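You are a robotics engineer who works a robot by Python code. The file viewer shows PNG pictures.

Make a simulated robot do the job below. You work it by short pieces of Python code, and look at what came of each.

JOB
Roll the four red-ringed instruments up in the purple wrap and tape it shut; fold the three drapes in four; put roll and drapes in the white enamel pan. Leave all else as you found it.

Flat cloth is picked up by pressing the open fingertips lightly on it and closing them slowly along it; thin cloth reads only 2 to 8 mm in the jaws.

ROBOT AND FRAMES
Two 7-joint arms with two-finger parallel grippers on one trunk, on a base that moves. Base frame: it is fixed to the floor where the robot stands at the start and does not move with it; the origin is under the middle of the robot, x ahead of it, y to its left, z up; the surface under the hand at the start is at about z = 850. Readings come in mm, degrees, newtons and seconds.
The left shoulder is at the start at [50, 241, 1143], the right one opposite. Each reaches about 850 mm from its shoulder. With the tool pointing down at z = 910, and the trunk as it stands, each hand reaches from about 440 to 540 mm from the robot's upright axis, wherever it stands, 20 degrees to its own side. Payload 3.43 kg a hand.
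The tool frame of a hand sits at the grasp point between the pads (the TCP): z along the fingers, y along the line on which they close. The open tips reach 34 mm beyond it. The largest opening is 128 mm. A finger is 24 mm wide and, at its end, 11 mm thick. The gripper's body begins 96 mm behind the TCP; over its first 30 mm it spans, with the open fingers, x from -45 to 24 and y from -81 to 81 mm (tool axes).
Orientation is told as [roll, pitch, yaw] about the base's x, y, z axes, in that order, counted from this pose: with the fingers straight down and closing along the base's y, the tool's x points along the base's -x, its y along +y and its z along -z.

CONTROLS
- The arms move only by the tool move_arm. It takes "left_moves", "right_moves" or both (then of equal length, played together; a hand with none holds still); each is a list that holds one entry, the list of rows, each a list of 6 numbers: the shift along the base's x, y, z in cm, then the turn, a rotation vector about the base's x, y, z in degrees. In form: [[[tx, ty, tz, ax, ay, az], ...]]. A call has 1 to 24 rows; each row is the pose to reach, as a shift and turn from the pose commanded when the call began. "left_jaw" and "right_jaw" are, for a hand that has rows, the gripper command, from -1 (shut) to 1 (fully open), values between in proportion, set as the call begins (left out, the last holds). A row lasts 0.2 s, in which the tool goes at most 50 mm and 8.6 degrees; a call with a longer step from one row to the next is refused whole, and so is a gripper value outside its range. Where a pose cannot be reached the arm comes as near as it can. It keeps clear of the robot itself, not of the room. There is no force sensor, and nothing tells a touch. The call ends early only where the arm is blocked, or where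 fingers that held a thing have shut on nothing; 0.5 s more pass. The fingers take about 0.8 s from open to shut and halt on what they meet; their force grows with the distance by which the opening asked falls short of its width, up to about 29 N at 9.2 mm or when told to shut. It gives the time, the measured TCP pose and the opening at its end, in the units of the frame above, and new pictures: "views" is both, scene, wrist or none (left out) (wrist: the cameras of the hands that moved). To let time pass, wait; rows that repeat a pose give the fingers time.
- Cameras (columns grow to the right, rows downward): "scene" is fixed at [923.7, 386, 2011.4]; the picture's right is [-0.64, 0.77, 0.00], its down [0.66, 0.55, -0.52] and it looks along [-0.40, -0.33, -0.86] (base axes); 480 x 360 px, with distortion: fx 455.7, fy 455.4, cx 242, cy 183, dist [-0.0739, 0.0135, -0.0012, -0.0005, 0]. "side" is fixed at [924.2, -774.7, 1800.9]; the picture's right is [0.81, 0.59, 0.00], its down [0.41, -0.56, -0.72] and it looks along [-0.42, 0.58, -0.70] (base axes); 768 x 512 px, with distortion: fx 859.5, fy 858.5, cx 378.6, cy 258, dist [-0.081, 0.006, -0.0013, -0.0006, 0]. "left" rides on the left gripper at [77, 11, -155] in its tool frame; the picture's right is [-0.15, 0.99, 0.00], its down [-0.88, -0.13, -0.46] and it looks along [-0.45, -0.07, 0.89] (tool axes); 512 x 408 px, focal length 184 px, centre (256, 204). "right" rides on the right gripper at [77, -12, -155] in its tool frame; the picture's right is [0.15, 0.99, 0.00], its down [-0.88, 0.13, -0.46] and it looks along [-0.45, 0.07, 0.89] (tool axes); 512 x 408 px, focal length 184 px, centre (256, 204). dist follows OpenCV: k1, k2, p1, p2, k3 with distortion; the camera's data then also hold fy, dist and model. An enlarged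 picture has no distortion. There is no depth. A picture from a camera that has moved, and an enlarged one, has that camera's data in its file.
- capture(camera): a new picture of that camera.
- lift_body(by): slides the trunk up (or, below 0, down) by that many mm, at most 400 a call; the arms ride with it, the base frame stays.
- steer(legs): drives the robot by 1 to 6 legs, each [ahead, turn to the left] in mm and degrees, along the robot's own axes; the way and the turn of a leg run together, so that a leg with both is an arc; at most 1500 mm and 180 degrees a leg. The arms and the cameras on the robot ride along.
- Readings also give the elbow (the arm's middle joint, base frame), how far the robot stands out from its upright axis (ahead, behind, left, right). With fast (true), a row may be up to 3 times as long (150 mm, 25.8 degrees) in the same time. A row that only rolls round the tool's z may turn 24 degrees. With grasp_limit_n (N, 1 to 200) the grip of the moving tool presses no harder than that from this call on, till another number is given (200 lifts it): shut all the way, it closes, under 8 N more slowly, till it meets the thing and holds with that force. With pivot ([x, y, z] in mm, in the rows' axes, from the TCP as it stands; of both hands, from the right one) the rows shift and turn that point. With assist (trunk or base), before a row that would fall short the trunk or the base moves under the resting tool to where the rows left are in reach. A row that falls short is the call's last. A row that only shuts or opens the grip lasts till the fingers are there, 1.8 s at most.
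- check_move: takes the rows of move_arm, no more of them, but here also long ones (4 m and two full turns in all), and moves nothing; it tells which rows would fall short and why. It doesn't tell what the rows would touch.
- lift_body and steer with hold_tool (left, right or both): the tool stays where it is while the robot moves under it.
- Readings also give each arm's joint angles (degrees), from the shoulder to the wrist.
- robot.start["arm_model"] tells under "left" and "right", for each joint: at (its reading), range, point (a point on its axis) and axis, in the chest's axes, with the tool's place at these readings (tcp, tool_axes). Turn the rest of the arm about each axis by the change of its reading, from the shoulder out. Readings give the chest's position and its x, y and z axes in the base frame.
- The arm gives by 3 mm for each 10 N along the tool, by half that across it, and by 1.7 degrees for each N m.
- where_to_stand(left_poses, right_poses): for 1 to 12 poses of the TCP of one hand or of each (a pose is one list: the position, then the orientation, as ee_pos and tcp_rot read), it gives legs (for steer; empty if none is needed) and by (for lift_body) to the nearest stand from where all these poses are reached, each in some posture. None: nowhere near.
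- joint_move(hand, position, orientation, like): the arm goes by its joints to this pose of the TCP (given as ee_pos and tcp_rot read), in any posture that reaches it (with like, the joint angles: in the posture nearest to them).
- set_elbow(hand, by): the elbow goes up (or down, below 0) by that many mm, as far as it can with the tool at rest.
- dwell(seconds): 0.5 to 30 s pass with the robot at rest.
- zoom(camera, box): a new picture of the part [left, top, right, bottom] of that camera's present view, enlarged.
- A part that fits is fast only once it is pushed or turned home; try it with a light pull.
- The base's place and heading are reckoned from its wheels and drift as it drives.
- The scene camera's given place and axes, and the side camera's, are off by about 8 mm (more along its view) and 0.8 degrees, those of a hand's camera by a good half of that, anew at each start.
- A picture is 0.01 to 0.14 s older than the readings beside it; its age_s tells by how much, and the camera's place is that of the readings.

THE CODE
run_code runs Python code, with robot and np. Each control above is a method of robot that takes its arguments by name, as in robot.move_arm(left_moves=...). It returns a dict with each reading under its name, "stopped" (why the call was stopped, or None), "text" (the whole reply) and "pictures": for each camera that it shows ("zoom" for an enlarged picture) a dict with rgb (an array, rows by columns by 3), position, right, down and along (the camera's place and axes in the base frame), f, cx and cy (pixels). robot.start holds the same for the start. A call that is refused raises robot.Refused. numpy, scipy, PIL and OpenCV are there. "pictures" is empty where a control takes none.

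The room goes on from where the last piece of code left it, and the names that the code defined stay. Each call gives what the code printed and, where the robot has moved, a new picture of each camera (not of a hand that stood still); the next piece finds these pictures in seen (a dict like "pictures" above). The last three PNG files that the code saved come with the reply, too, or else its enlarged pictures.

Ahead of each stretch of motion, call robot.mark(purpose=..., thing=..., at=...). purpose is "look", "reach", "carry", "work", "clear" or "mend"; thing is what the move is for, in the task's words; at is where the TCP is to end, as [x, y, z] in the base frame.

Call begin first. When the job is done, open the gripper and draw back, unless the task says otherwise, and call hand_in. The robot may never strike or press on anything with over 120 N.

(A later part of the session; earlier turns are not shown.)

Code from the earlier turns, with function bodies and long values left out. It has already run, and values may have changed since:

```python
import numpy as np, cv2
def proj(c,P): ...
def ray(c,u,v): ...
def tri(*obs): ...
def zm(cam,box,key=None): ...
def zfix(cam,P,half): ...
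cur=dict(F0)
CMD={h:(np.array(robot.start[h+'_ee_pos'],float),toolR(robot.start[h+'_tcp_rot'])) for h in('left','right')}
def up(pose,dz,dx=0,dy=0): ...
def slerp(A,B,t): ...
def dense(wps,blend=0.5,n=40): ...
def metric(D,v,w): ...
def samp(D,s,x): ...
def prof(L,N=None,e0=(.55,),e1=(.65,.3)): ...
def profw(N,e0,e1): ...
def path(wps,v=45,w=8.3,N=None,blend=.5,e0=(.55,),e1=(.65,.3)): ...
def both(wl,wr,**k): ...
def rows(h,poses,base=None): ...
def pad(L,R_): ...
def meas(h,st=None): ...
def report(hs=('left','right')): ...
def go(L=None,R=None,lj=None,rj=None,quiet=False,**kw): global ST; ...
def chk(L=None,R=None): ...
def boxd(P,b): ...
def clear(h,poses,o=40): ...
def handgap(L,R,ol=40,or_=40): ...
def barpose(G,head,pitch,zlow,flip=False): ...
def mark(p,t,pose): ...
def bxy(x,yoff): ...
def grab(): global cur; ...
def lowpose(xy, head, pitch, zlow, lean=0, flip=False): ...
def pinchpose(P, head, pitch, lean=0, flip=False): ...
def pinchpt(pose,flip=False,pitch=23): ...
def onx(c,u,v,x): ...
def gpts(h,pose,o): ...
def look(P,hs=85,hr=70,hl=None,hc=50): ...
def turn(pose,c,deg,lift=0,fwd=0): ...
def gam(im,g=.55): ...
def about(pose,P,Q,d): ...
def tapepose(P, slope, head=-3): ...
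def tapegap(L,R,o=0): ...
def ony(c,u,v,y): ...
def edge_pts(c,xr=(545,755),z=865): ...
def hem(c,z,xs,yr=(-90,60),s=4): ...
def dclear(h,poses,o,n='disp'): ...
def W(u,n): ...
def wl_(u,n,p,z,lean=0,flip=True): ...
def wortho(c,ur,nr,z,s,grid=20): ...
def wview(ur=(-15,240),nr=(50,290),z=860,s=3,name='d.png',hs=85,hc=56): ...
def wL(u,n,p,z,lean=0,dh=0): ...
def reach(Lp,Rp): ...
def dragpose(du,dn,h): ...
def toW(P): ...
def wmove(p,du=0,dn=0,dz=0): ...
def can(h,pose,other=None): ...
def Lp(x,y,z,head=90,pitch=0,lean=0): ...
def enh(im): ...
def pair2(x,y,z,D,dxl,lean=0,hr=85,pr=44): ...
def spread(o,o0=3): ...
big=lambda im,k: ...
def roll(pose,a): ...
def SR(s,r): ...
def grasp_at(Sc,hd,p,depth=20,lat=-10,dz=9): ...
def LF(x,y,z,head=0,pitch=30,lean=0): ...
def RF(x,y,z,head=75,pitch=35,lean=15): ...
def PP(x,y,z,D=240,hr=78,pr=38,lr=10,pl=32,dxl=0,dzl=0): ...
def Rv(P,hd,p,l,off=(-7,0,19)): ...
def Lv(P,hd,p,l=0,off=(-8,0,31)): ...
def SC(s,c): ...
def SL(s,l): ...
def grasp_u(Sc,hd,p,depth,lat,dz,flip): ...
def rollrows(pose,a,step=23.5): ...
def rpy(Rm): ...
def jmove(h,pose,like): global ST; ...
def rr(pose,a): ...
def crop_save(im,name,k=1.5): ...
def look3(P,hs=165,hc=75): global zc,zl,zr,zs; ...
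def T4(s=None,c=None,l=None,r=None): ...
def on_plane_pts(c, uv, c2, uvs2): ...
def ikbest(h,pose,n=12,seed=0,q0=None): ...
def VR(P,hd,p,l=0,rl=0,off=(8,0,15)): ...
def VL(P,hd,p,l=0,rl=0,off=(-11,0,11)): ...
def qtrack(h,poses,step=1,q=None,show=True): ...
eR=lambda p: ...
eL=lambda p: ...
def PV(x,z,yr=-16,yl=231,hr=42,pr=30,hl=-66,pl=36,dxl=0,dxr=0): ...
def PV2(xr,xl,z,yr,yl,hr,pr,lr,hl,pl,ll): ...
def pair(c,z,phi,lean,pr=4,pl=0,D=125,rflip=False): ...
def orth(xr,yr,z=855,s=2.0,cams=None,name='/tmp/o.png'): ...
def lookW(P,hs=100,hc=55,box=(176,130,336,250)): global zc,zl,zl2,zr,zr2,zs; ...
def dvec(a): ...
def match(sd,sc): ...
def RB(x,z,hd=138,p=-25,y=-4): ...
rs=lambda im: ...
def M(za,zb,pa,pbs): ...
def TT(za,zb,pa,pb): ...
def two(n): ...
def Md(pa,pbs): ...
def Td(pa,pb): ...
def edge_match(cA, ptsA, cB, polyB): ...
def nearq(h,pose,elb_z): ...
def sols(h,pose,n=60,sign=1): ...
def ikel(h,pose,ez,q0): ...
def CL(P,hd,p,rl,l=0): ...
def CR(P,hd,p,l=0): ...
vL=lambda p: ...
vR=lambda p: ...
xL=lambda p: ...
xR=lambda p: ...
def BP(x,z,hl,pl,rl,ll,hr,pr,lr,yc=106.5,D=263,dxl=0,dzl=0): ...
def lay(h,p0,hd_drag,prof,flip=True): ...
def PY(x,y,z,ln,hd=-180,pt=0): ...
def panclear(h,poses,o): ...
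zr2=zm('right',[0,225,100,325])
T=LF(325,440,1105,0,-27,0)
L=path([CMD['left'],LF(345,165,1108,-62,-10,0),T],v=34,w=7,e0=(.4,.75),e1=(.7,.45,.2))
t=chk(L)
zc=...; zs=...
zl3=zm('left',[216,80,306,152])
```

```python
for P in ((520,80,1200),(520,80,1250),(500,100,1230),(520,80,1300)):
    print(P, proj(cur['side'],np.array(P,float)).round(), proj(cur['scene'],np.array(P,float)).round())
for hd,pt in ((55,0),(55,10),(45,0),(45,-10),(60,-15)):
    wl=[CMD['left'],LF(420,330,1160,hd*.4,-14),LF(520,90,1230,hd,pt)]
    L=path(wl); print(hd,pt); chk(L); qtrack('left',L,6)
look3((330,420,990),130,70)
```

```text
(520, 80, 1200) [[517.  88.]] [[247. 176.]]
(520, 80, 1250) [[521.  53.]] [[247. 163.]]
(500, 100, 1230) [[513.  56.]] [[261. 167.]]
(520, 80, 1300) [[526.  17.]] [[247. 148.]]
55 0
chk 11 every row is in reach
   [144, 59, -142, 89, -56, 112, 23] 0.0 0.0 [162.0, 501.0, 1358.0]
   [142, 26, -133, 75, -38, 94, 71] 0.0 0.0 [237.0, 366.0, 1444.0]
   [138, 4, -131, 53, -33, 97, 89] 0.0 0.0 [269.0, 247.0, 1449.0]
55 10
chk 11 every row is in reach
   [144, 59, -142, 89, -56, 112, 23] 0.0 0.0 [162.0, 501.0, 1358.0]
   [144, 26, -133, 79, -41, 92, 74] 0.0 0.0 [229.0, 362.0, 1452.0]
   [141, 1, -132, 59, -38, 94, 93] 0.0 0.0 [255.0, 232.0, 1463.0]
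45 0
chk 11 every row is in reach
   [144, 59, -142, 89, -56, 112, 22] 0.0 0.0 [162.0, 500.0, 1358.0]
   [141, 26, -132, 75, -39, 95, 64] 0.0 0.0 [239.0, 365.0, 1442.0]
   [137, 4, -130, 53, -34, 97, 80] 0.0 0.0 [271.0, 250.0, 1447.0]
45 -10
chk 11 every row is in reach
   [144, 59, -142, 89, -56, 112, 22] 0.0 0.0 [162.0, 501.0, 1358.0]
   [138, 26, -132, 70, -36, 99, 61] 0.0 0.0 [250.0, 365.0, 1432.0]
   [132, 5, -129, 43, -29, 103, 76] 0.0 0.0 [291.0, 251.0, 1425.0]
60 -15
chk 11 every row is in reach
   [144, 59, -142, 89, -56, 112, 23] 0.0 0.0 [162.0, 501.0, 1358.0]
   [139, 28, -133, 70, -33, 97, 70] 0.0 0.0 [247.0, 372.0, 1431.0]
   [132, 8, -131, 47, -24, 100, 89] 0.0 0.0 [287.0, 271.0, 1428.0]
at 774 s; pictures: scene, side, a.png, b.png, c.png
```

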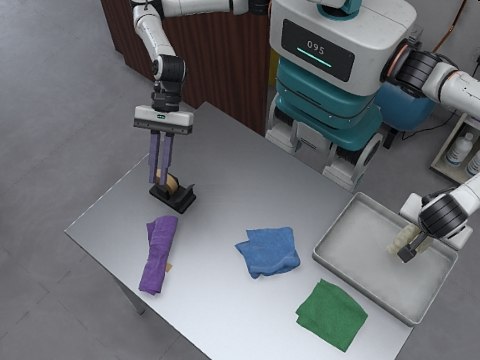

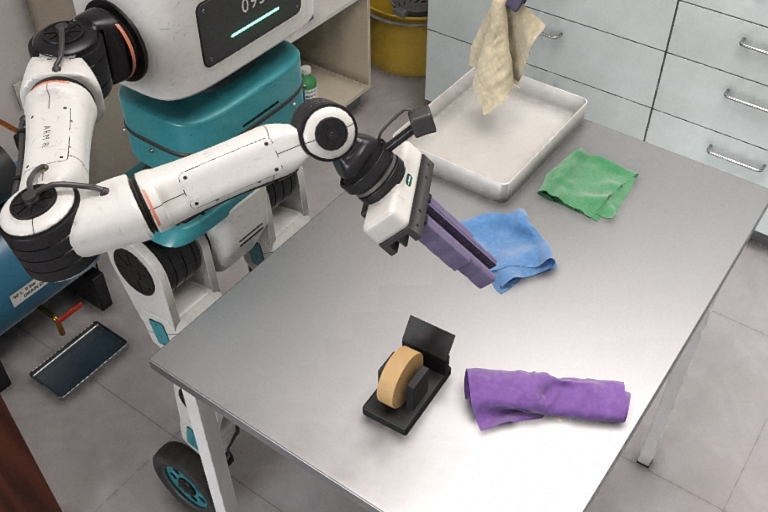

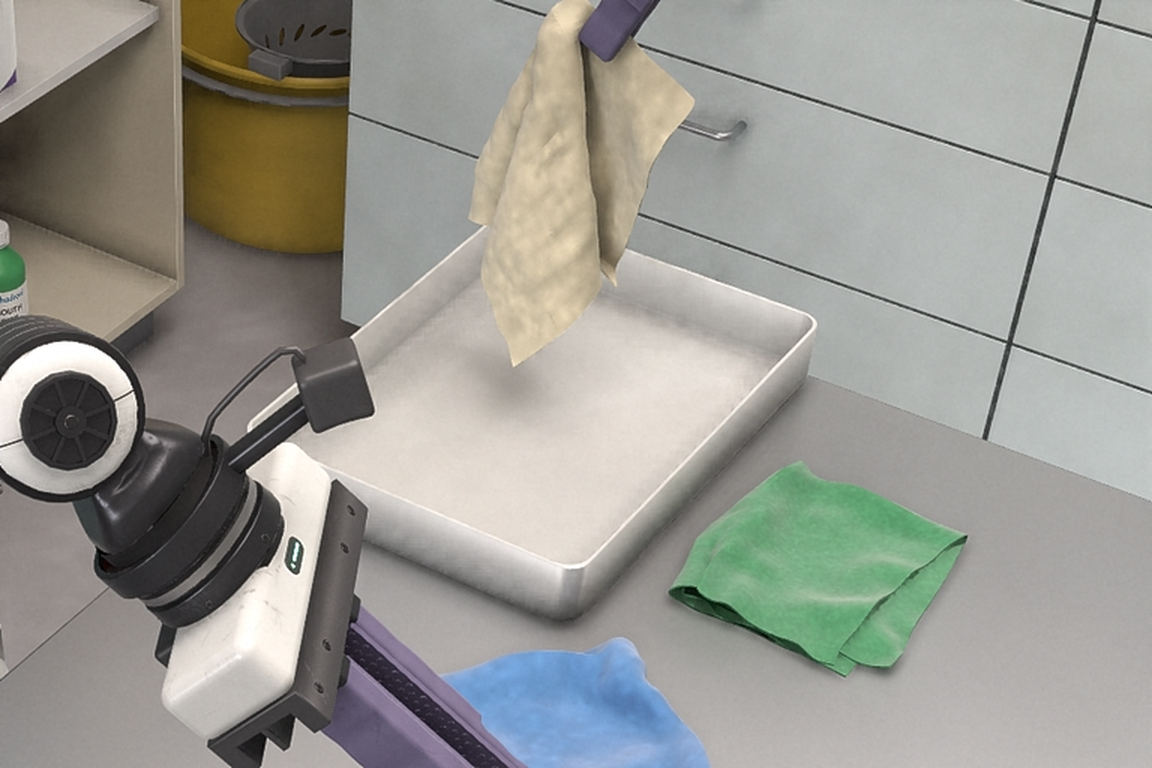

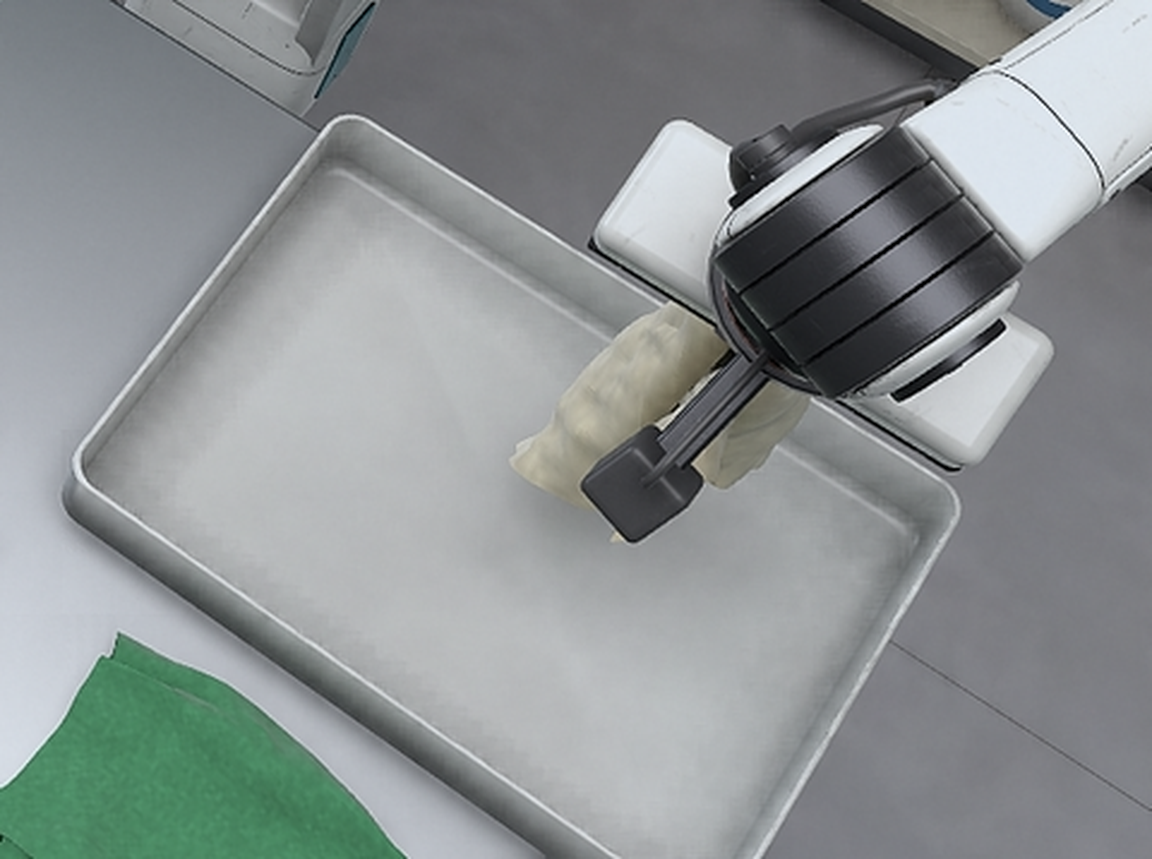

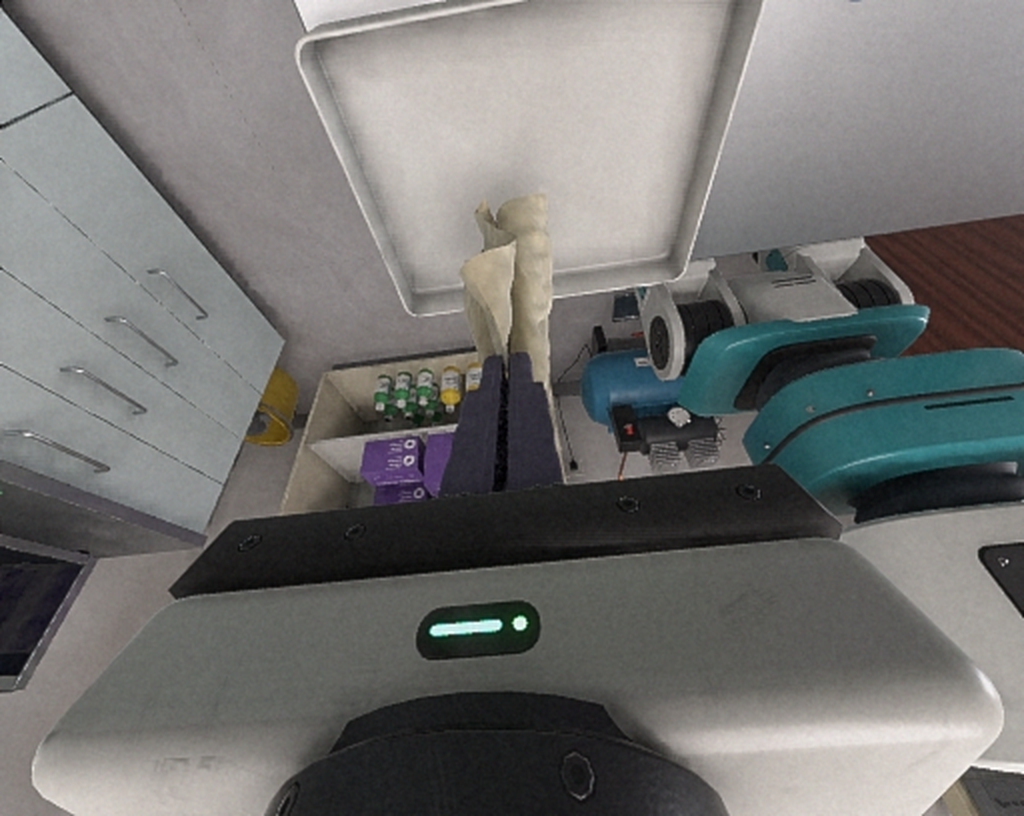

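```python
wl=[CMD['left'],LF(425,325,1185,22,-20),LF(530,90,1270,55,-15)]
Sc=np.array([559,55,1063.])
pre=grasp_at(Sc,55,70,-85,0,28)
wr=[CMD['right'],RF(545,-75,1090,42,58,0),pre]
L,R=both(wl,wr,v=32)
t=chk(L,R); qtrack('left',L,6); qtrack('right',R,6); handgap(L,R,10,35); clear('right',R,35)
if 'every row' in t:
    mark('mend','beige drape',L[-1])
    go(L,R,rj=36)
    robot.dwell(seconds=1.0)
    lookW((550,60,1130),130,65)
```

```text
chk 16 every row is in reach
   [145, 59, -144, 89, -56, 112, 20] 1.5 0.4 [161.0, 501.0, 1359.0]
   [140, 36, -137, 70, -37, 108, 46] 0.0 0.0 [228.0, 413.0, 1416.0]
   [133, 11, -133, 43, -24, 108, 73] 0.0 0.0 [283.0, 286.0, 1430.0]
   [130, -2, -144, 25, -12, 112, 77] 1.9 0.7 [297.0, 220.0, 1417.0]
   [86, 48, -78, 109, -116, 61, 37] 0.1 0.0 [273.0, -457.0, 1219.0]
   [80, 56, -77, 121, -120, 47, 35] 0.0 0.0 [240.0, -486.0, 1202.0]
   [73, 57, -77, 125, -125, 31, 30] 0.0 0.0 [227.0, -492.0, 1181.0]
   [71, 57, -78, 125, -127, 25, 28] 0.0 0.0 [228.0, -490.0, 1173.0]
handgap (np.float64(189.2), 14, 'fing', 'fing')
right clear {}
t 778.3 rows 16 chest z 1229.7
  left tip [ 529.9   90.  1269.9] err [-0.1  0.1 -0.1] 0.2 open 2.2 q [128, -2, -138, 20, -18, 115, 78]
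  right tip [ 510.2  -14.  1091.2] err [-0.1  0.7  0.4] 0.4 open 35.9 q [71, 57, -78, 125, -127, 26, 28]
at 780 s; pictures: scene, right, left, side, a.png, b.png, c.png
```

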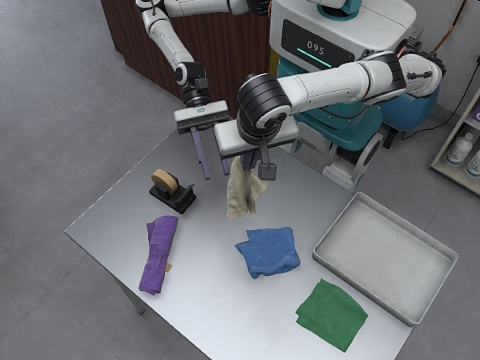

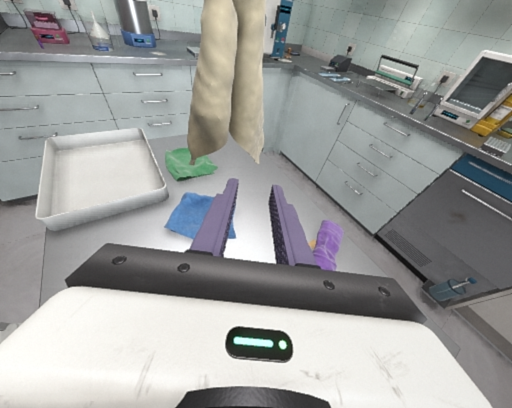

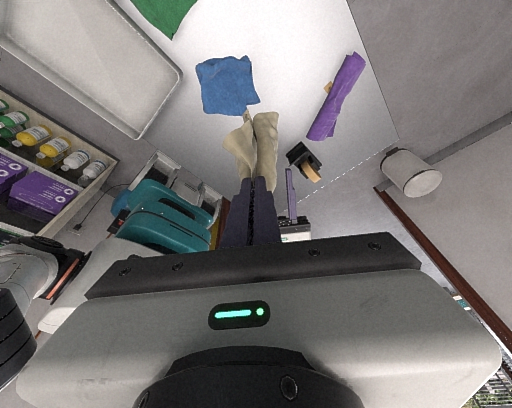

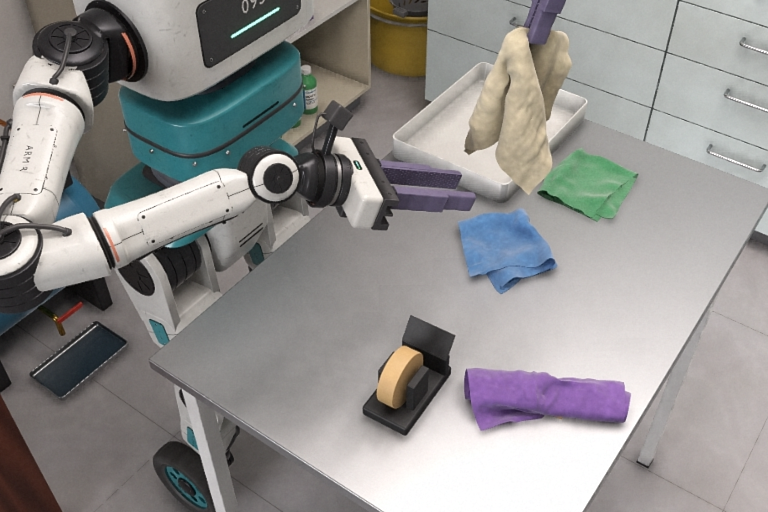

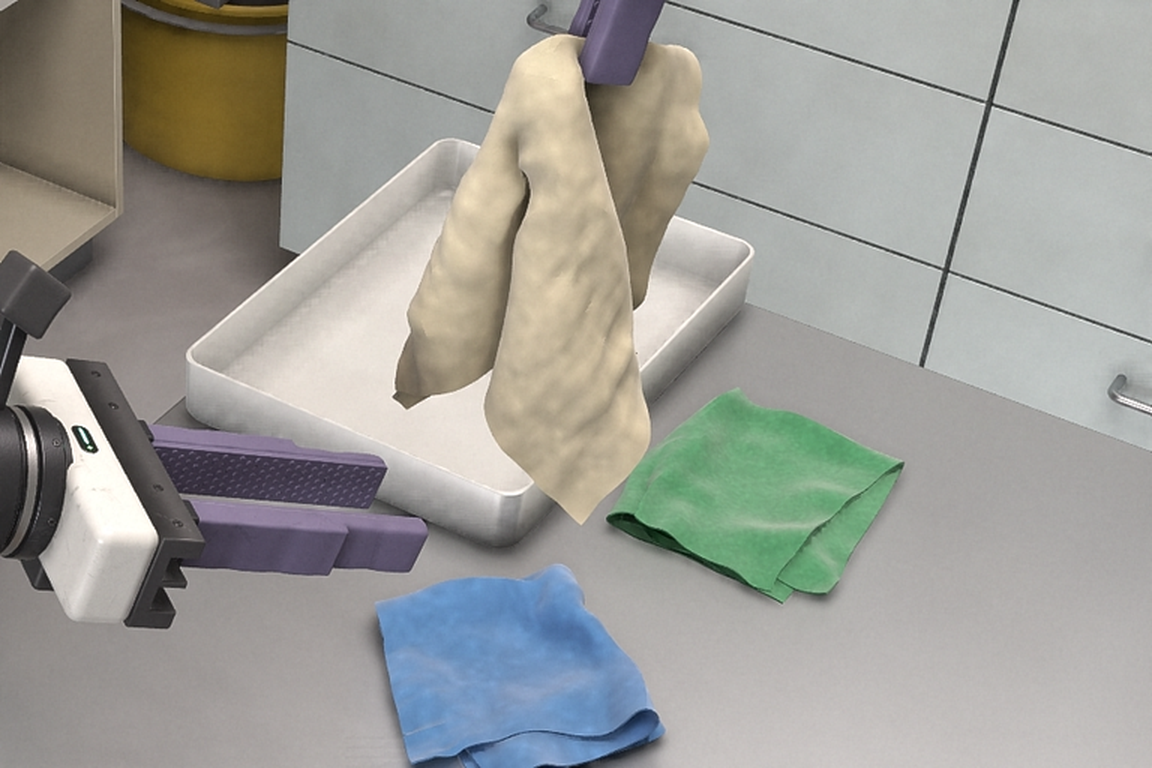

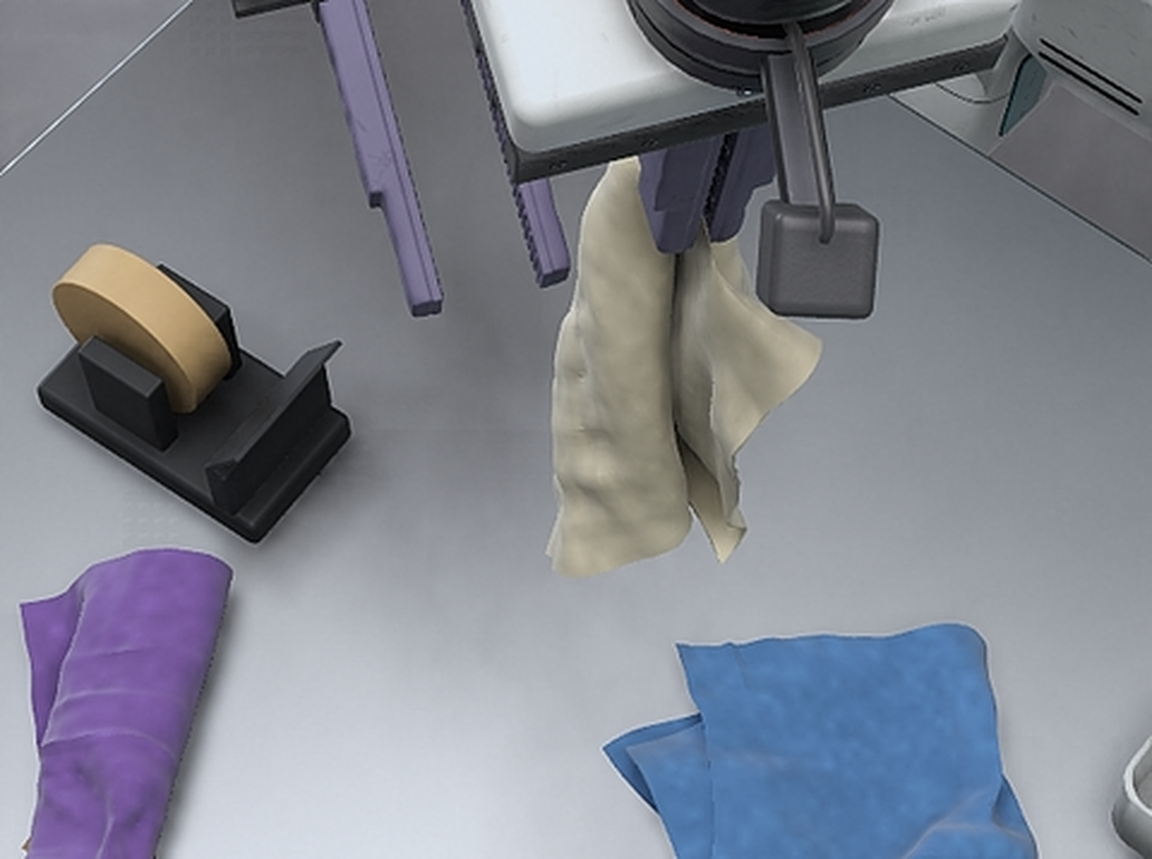

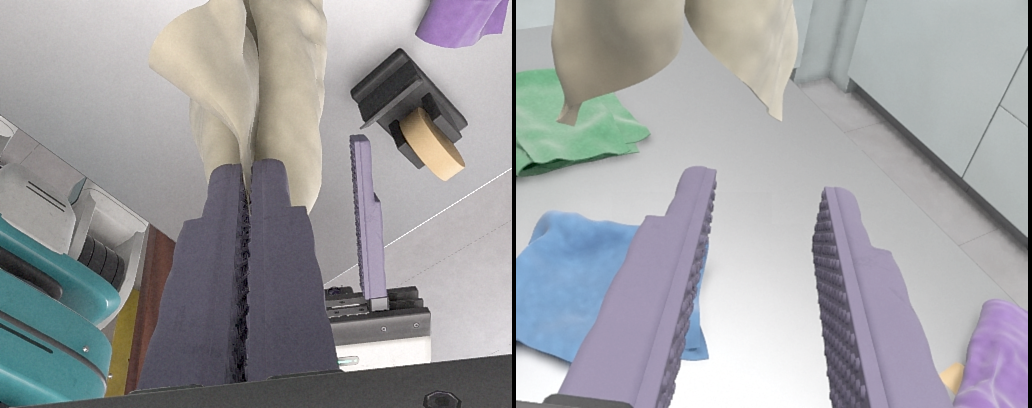

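```python
print(tri((zs,581/1.5,524/1.5),(zr2,267,121)))
print(tri((zs,581/1.5,524/1.5),(zc,547/2.4,555/2.4)))
# near edge in side vs right zoom
print(edge_match(zs,[(560/1.5,503/1.5),(535/1.5,478/1.5),(505/1.5,448/1.5),(486/1.5,412/1.5)],zr2,[(267,121),(250,102),(225,85),(200,60),(182,30),(172,0)]))
print(edge_match(zs,[(600/1.5,503/1.5),(625/1.5,478/1.5),(645/1.5,448/1.5)],zr2,[(267,121),(269,95),(277,78),(281,50),(280,10)]))
crop_save(gam(zr2['rgb'],.8),'/tmp/c.png',2.2)
```

```text
(array([ 566.8,   57.5, 1061.3]), array([0.5, 0.5]))
(array([ 567.2,   58. , 1061.5]), array([0.5, 0.5]))
[373. 335.] [([556.8, 53.6, 1072.3], 0.0), ([556.8, 53.6, 1072.3], 0.0)] min 0.0
[357. 319.] [([545.0, 48.8, 1084.6], 0.0), ([545.0, 48.8, 1084.6], 0.0)] min 0.0
[337. 299.] [([530.3, 44.2, 1098.0], 0.1), ([530.2, 44.6, 1097.9], 0.1)] min 0.1
[324. 275.] [([518.0, 45.7, 1112.1], 0.1), ([518.0, 46.0, 1112.1], 0.1)] min 0.1
None
[400. 335.] [([571.6, 64.5, 1072.1], 0.0), ([571.6, 64.5, 1072.1], 0.0)] min 0.0
[417. 319.] [([578.9, 71.2, 1085.6], 0.1), ([579.0, 71.2, 1085.9], 0.1)] min 0.1
[430. 299.] [([582.4, 80.2, 1098.7], 0.1), ([582.4, 80.3, 1099.1], 0.1)] min 0.1
None
at 780 s; pictures: c.png
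```

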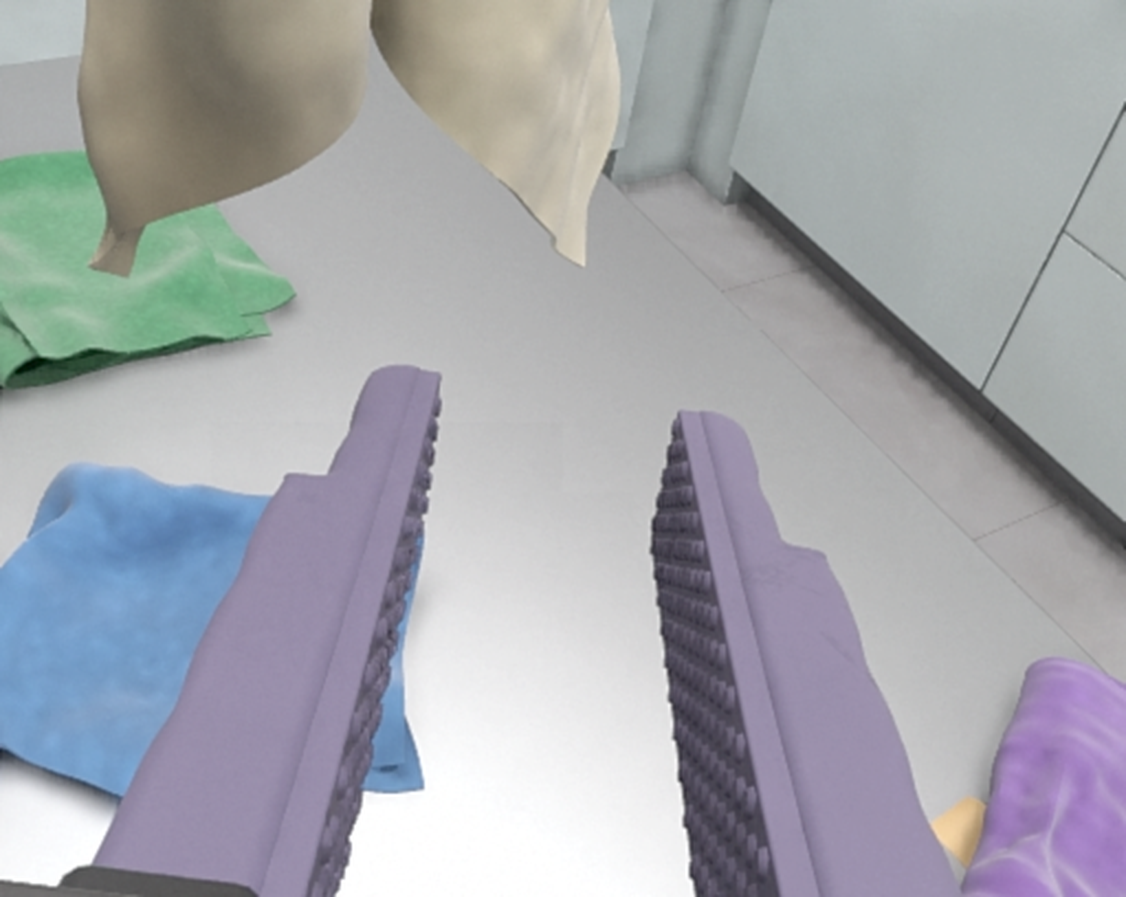

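```python
Sc=np.array([567,57.7,1061.4])
g=grasp_at(Sc,44,70,22,1.5,0)
mid=grasp_at(Sc,47,70,-35,0,14)
R=path([CMD['right'],mid,g],v=25)
t=chk(None,R); qtrack('right',R,3)
if 'every row' in t:
    mark('mend','beige drape corner',g)
    go(None,R)
    go(None,[g],rj=0,grasp_limit_n=18)
    lookW((560,60,1100),100,55)
```

```text
chk 7 every row is in reach
   [69, 54, -76, 124, -133, 28, 33] 0.0 0.0 [237.0, -480.0, 1162.0]
   [63, 38, -72, 118, -151, 41, 45] 0.0 0.0 [279.0, -419.0, 1118.0]
   [62, 30, -72, 110, -155, 42, 46] 0.1 0.0 [298.0, -381.0, 1105.0]
   [62, 30, -72, 110, -155, 42, 46] 0.1 0.0 [298.0, -381.0, 1105.0]
t 781.9 rows 7 chest z 1229.5
  right tip [ 582.    74.  1062.1] err [ 0.3 -0.1  0.8] 0.2 open 35.9 q [62, 30, -72, 110, -155, 42, 46]
t 784.2 rows 1 chest z 1229.5
  right tip [ 581.7   73.8 1061.5] err [-0.  -0.3  0.2] 0.2 open 1.9 q [62, 30, -72, 110, -155, 42, 46]
at 784 s; pictures: scene, right, side, a.png, b.png, c.png
```

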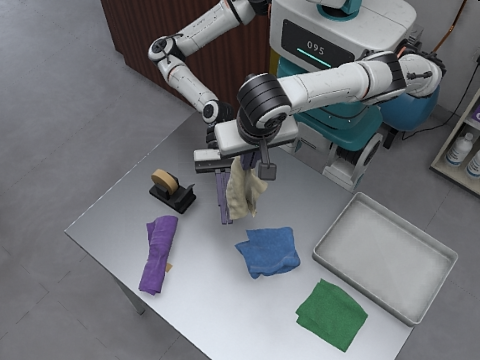

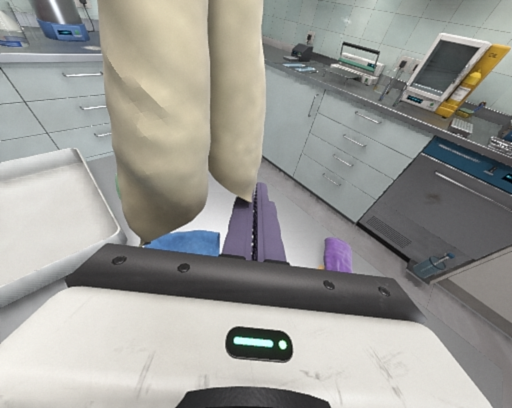

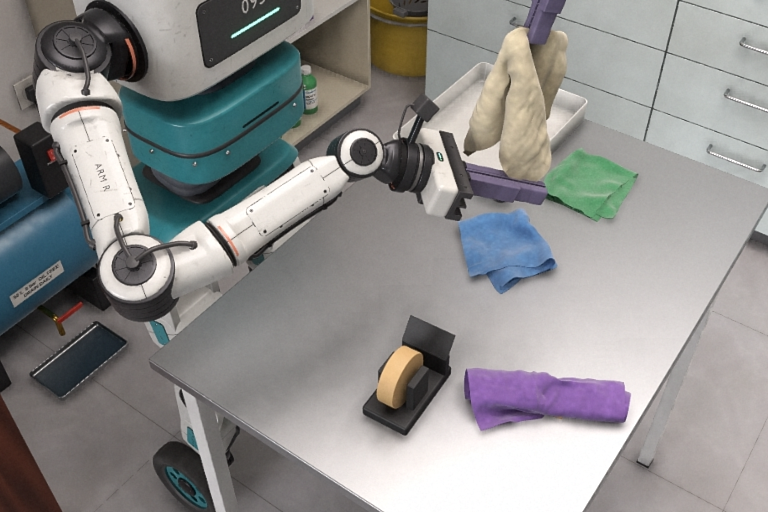

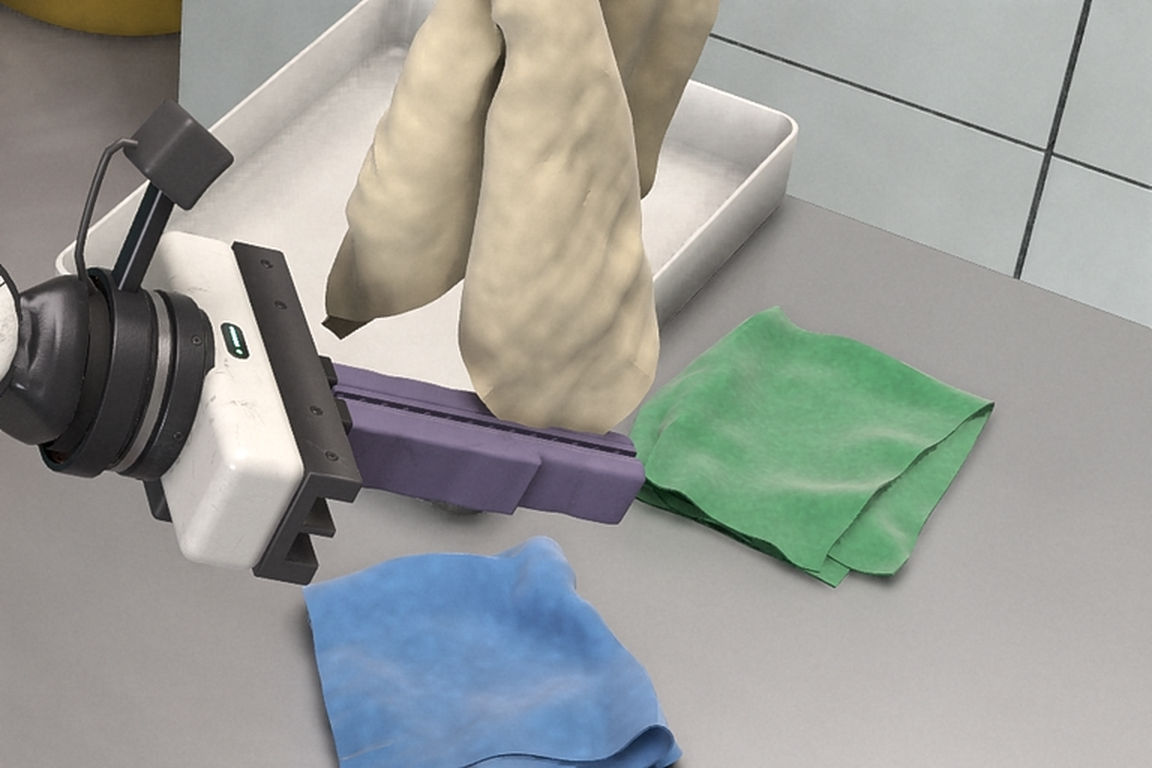

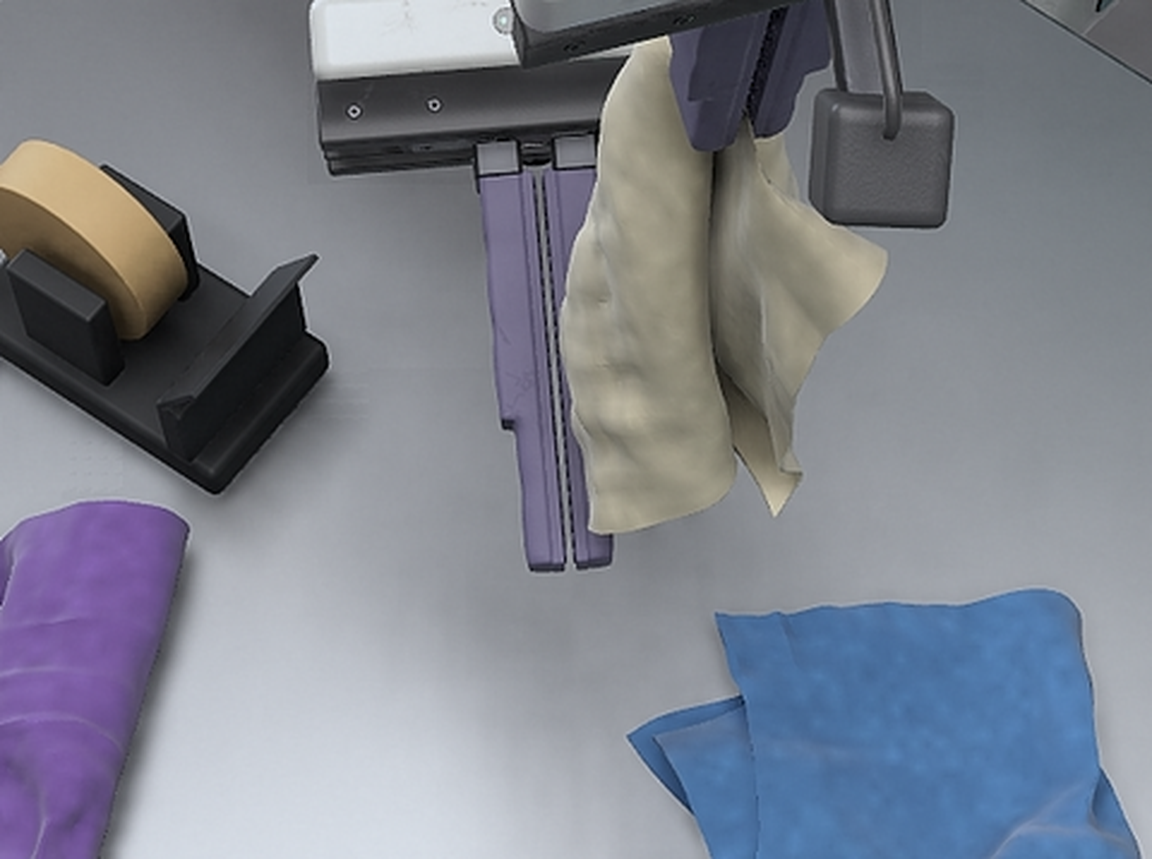

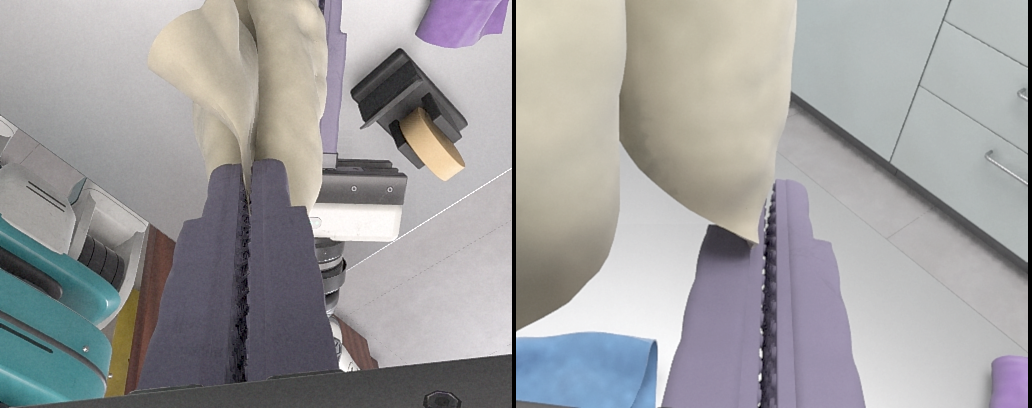

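```python
z1=zm('right',[222,165,292,235]); z2=zfix('side',(567,58,1075),45); z3=zfix('scene',(567,58,1075),32)
crop_save(gam(z1['rgb'],.7),'/tmp/a.png',2); crop_save(gam(z2['rgb'],.8),'/tmp/b.png',1.5); crop_save(gam(z3['rgb'],.8),'/tmp/c.png',2)
```

```text
at 784 s; pictures: a.png, b.png, c.png
```

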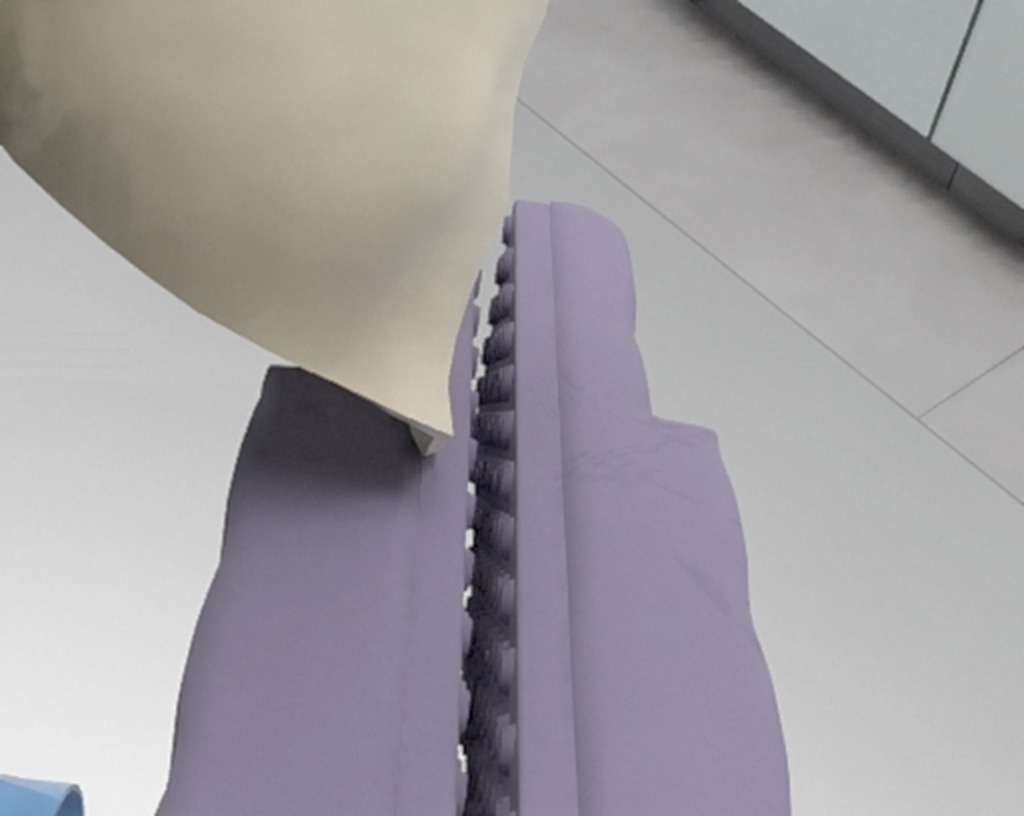

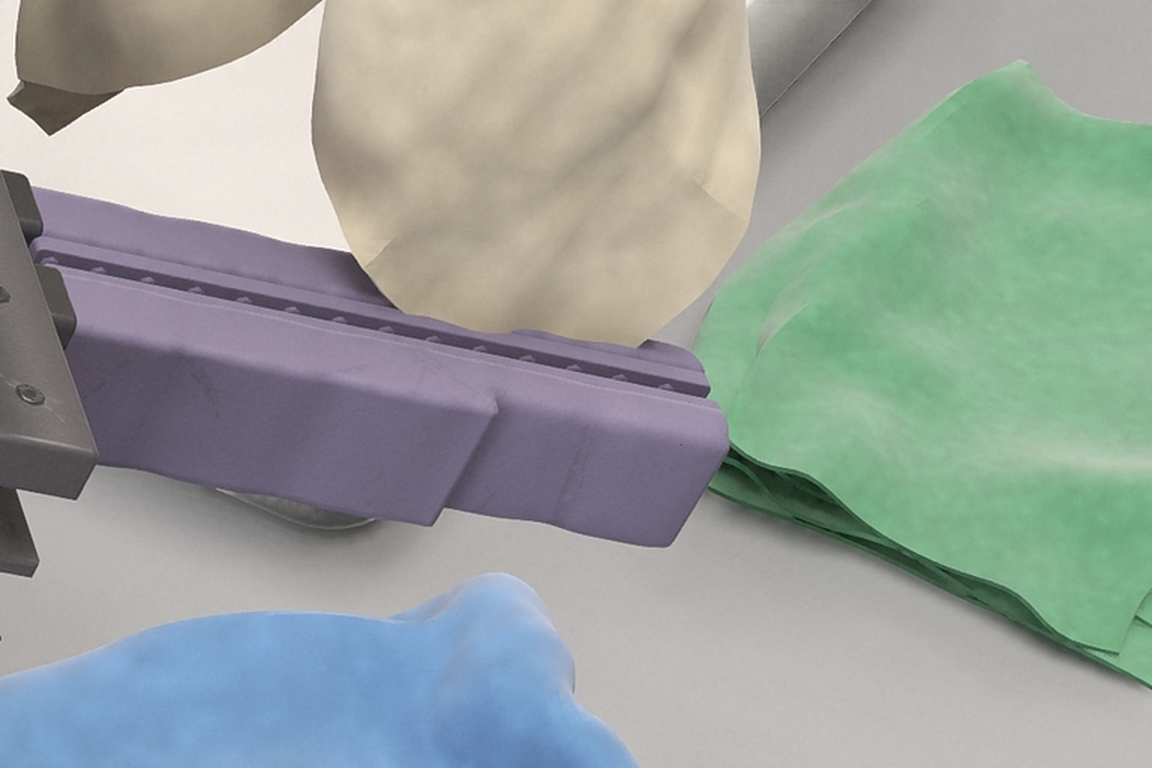

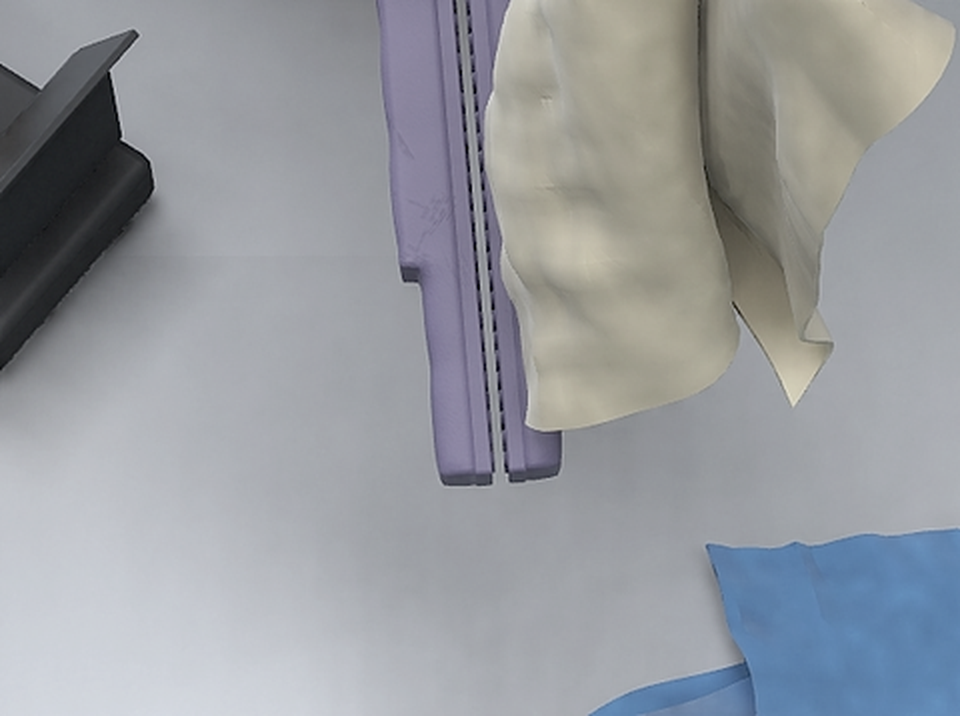

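```python
g0=CMD['right']; lo=up(g0,-36,2,-2)
R=path([g0,lo],N=4)
t=chk(None,R); qtrack('right',R,4)
if 'every row' in t:
    mark('mend','beige drape corner',lo)
    go(None,R,rj=44)
    robot.dwell(seconds=0.8)
    lookW((560,60,1080),70,40,box=(186,110,326,240))
```

```text
chk 4 every row is in reach
   [61, 30, -72, 109, -156, 42, 46] 0.1 0.0 [296.0, -381.0, 1100.0]
   [58, 30, -72, 108, -160, 39, 46] 0.0 0.0 [287.0, -381.0, 1085.0]
t 785.3 rows 4 chest z 1230.4
  right tip [ 583.2   72.4 1026.6] err [-0.5  0.3  1.2] 0.1 open 43.7 q [58, 30, -73, 108, -160, 38, 46]
at 786 s; pictures: scene, right, side, a.png, b.png, c.png
```

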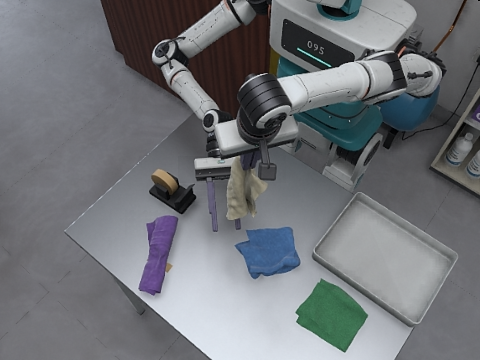

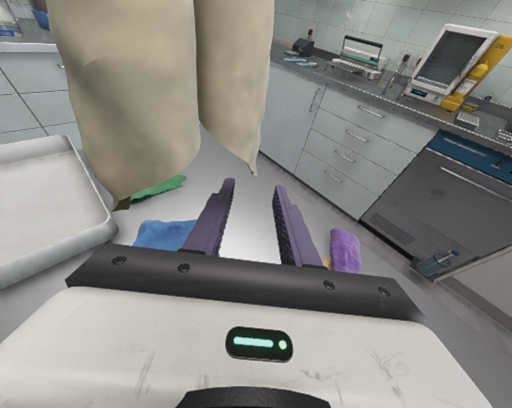

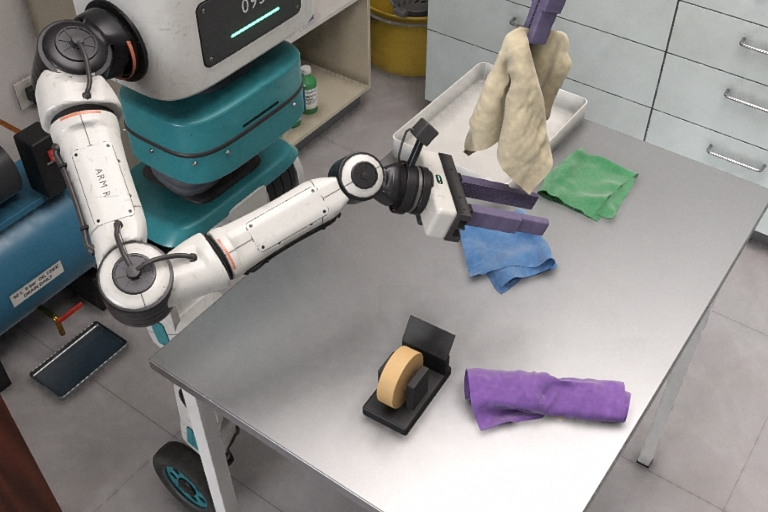

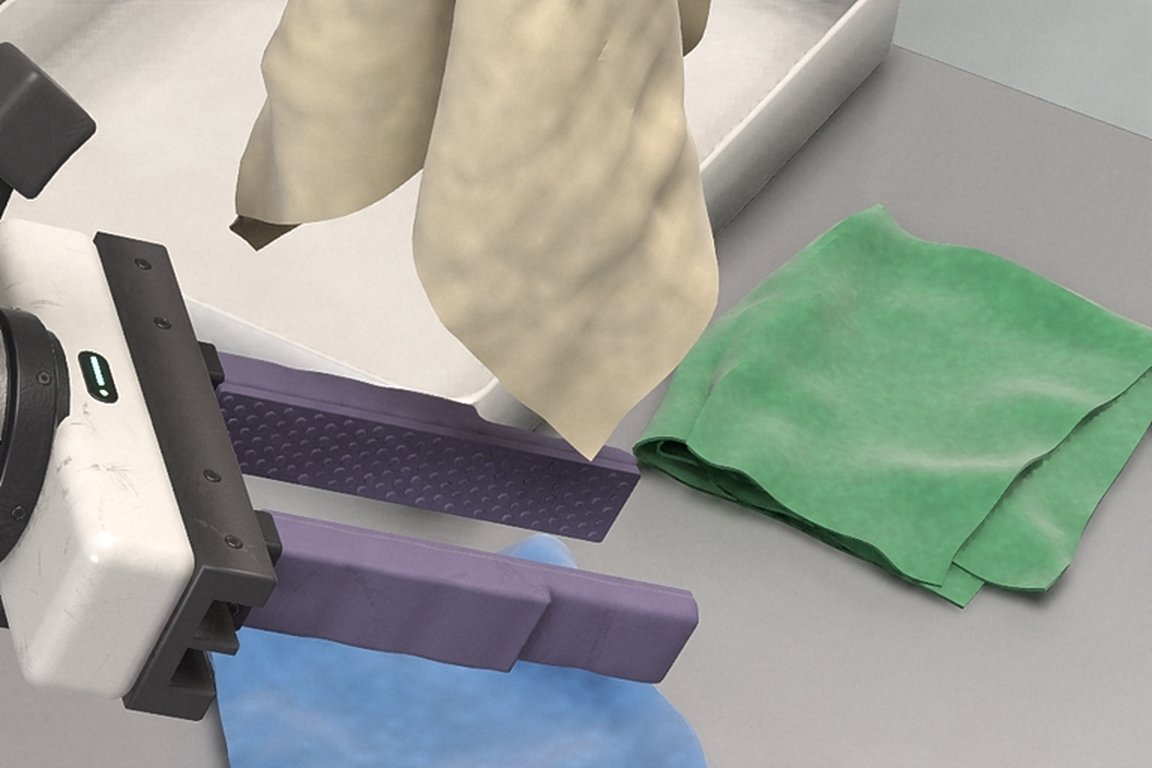

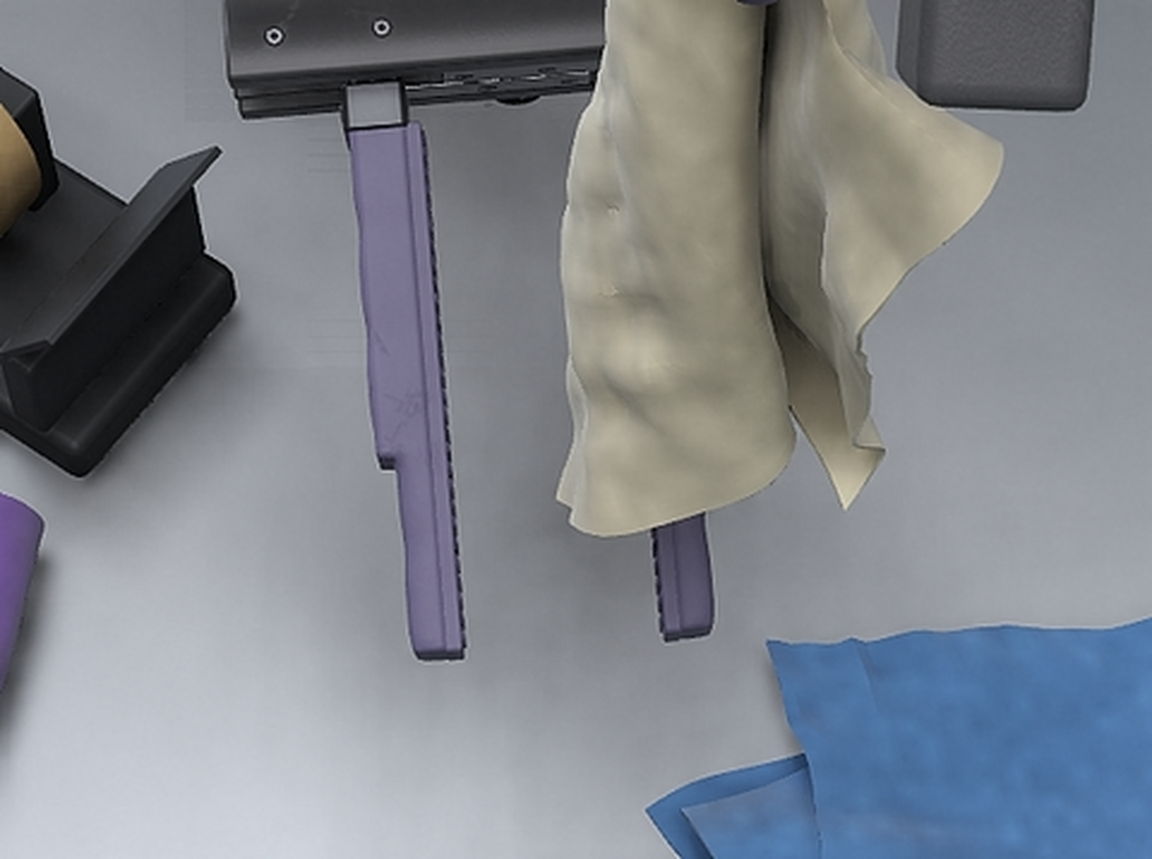

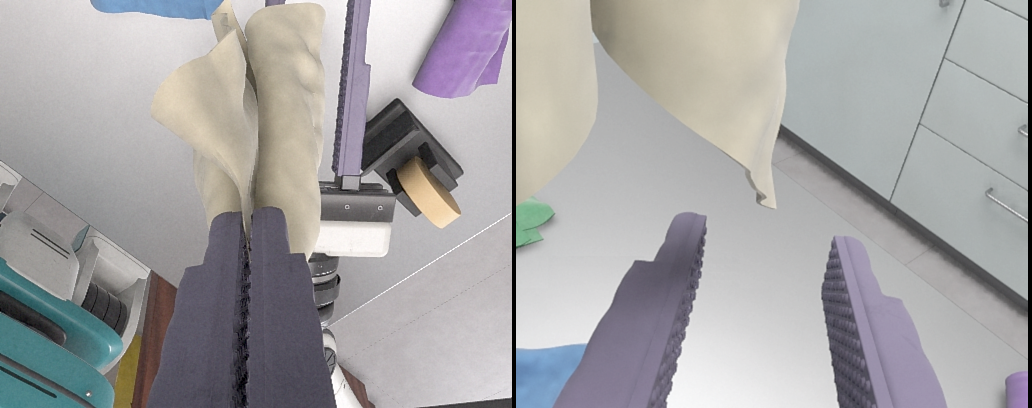

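```python
Sc,e=tri((zs,591/1.5,460/1.5),(zr2,776-516,208)); print(Sc,e)
g=grasp_at(Sc,44,70,23,1.5,4)
R=path([CMD['right'],g],N=5)
mark('mend','beige drape corner',g)
go(None,R)
lookW((567,58,1075),45,32,box=(211,150,301,240))
```

```text
[ 567.2   60.2 1060.2] [0. 0.]
t 787.5 rows 5 chest z 1230.3
  right tip [ 582.7   77.9 1064.6] err [-0.   0.6  0.5] 0.1 open 43.7 q [62, 29, -71, 109, -155, 43, 45]
at 788 s; pictures: scene, right, side, a.png, b.png, c.png
```

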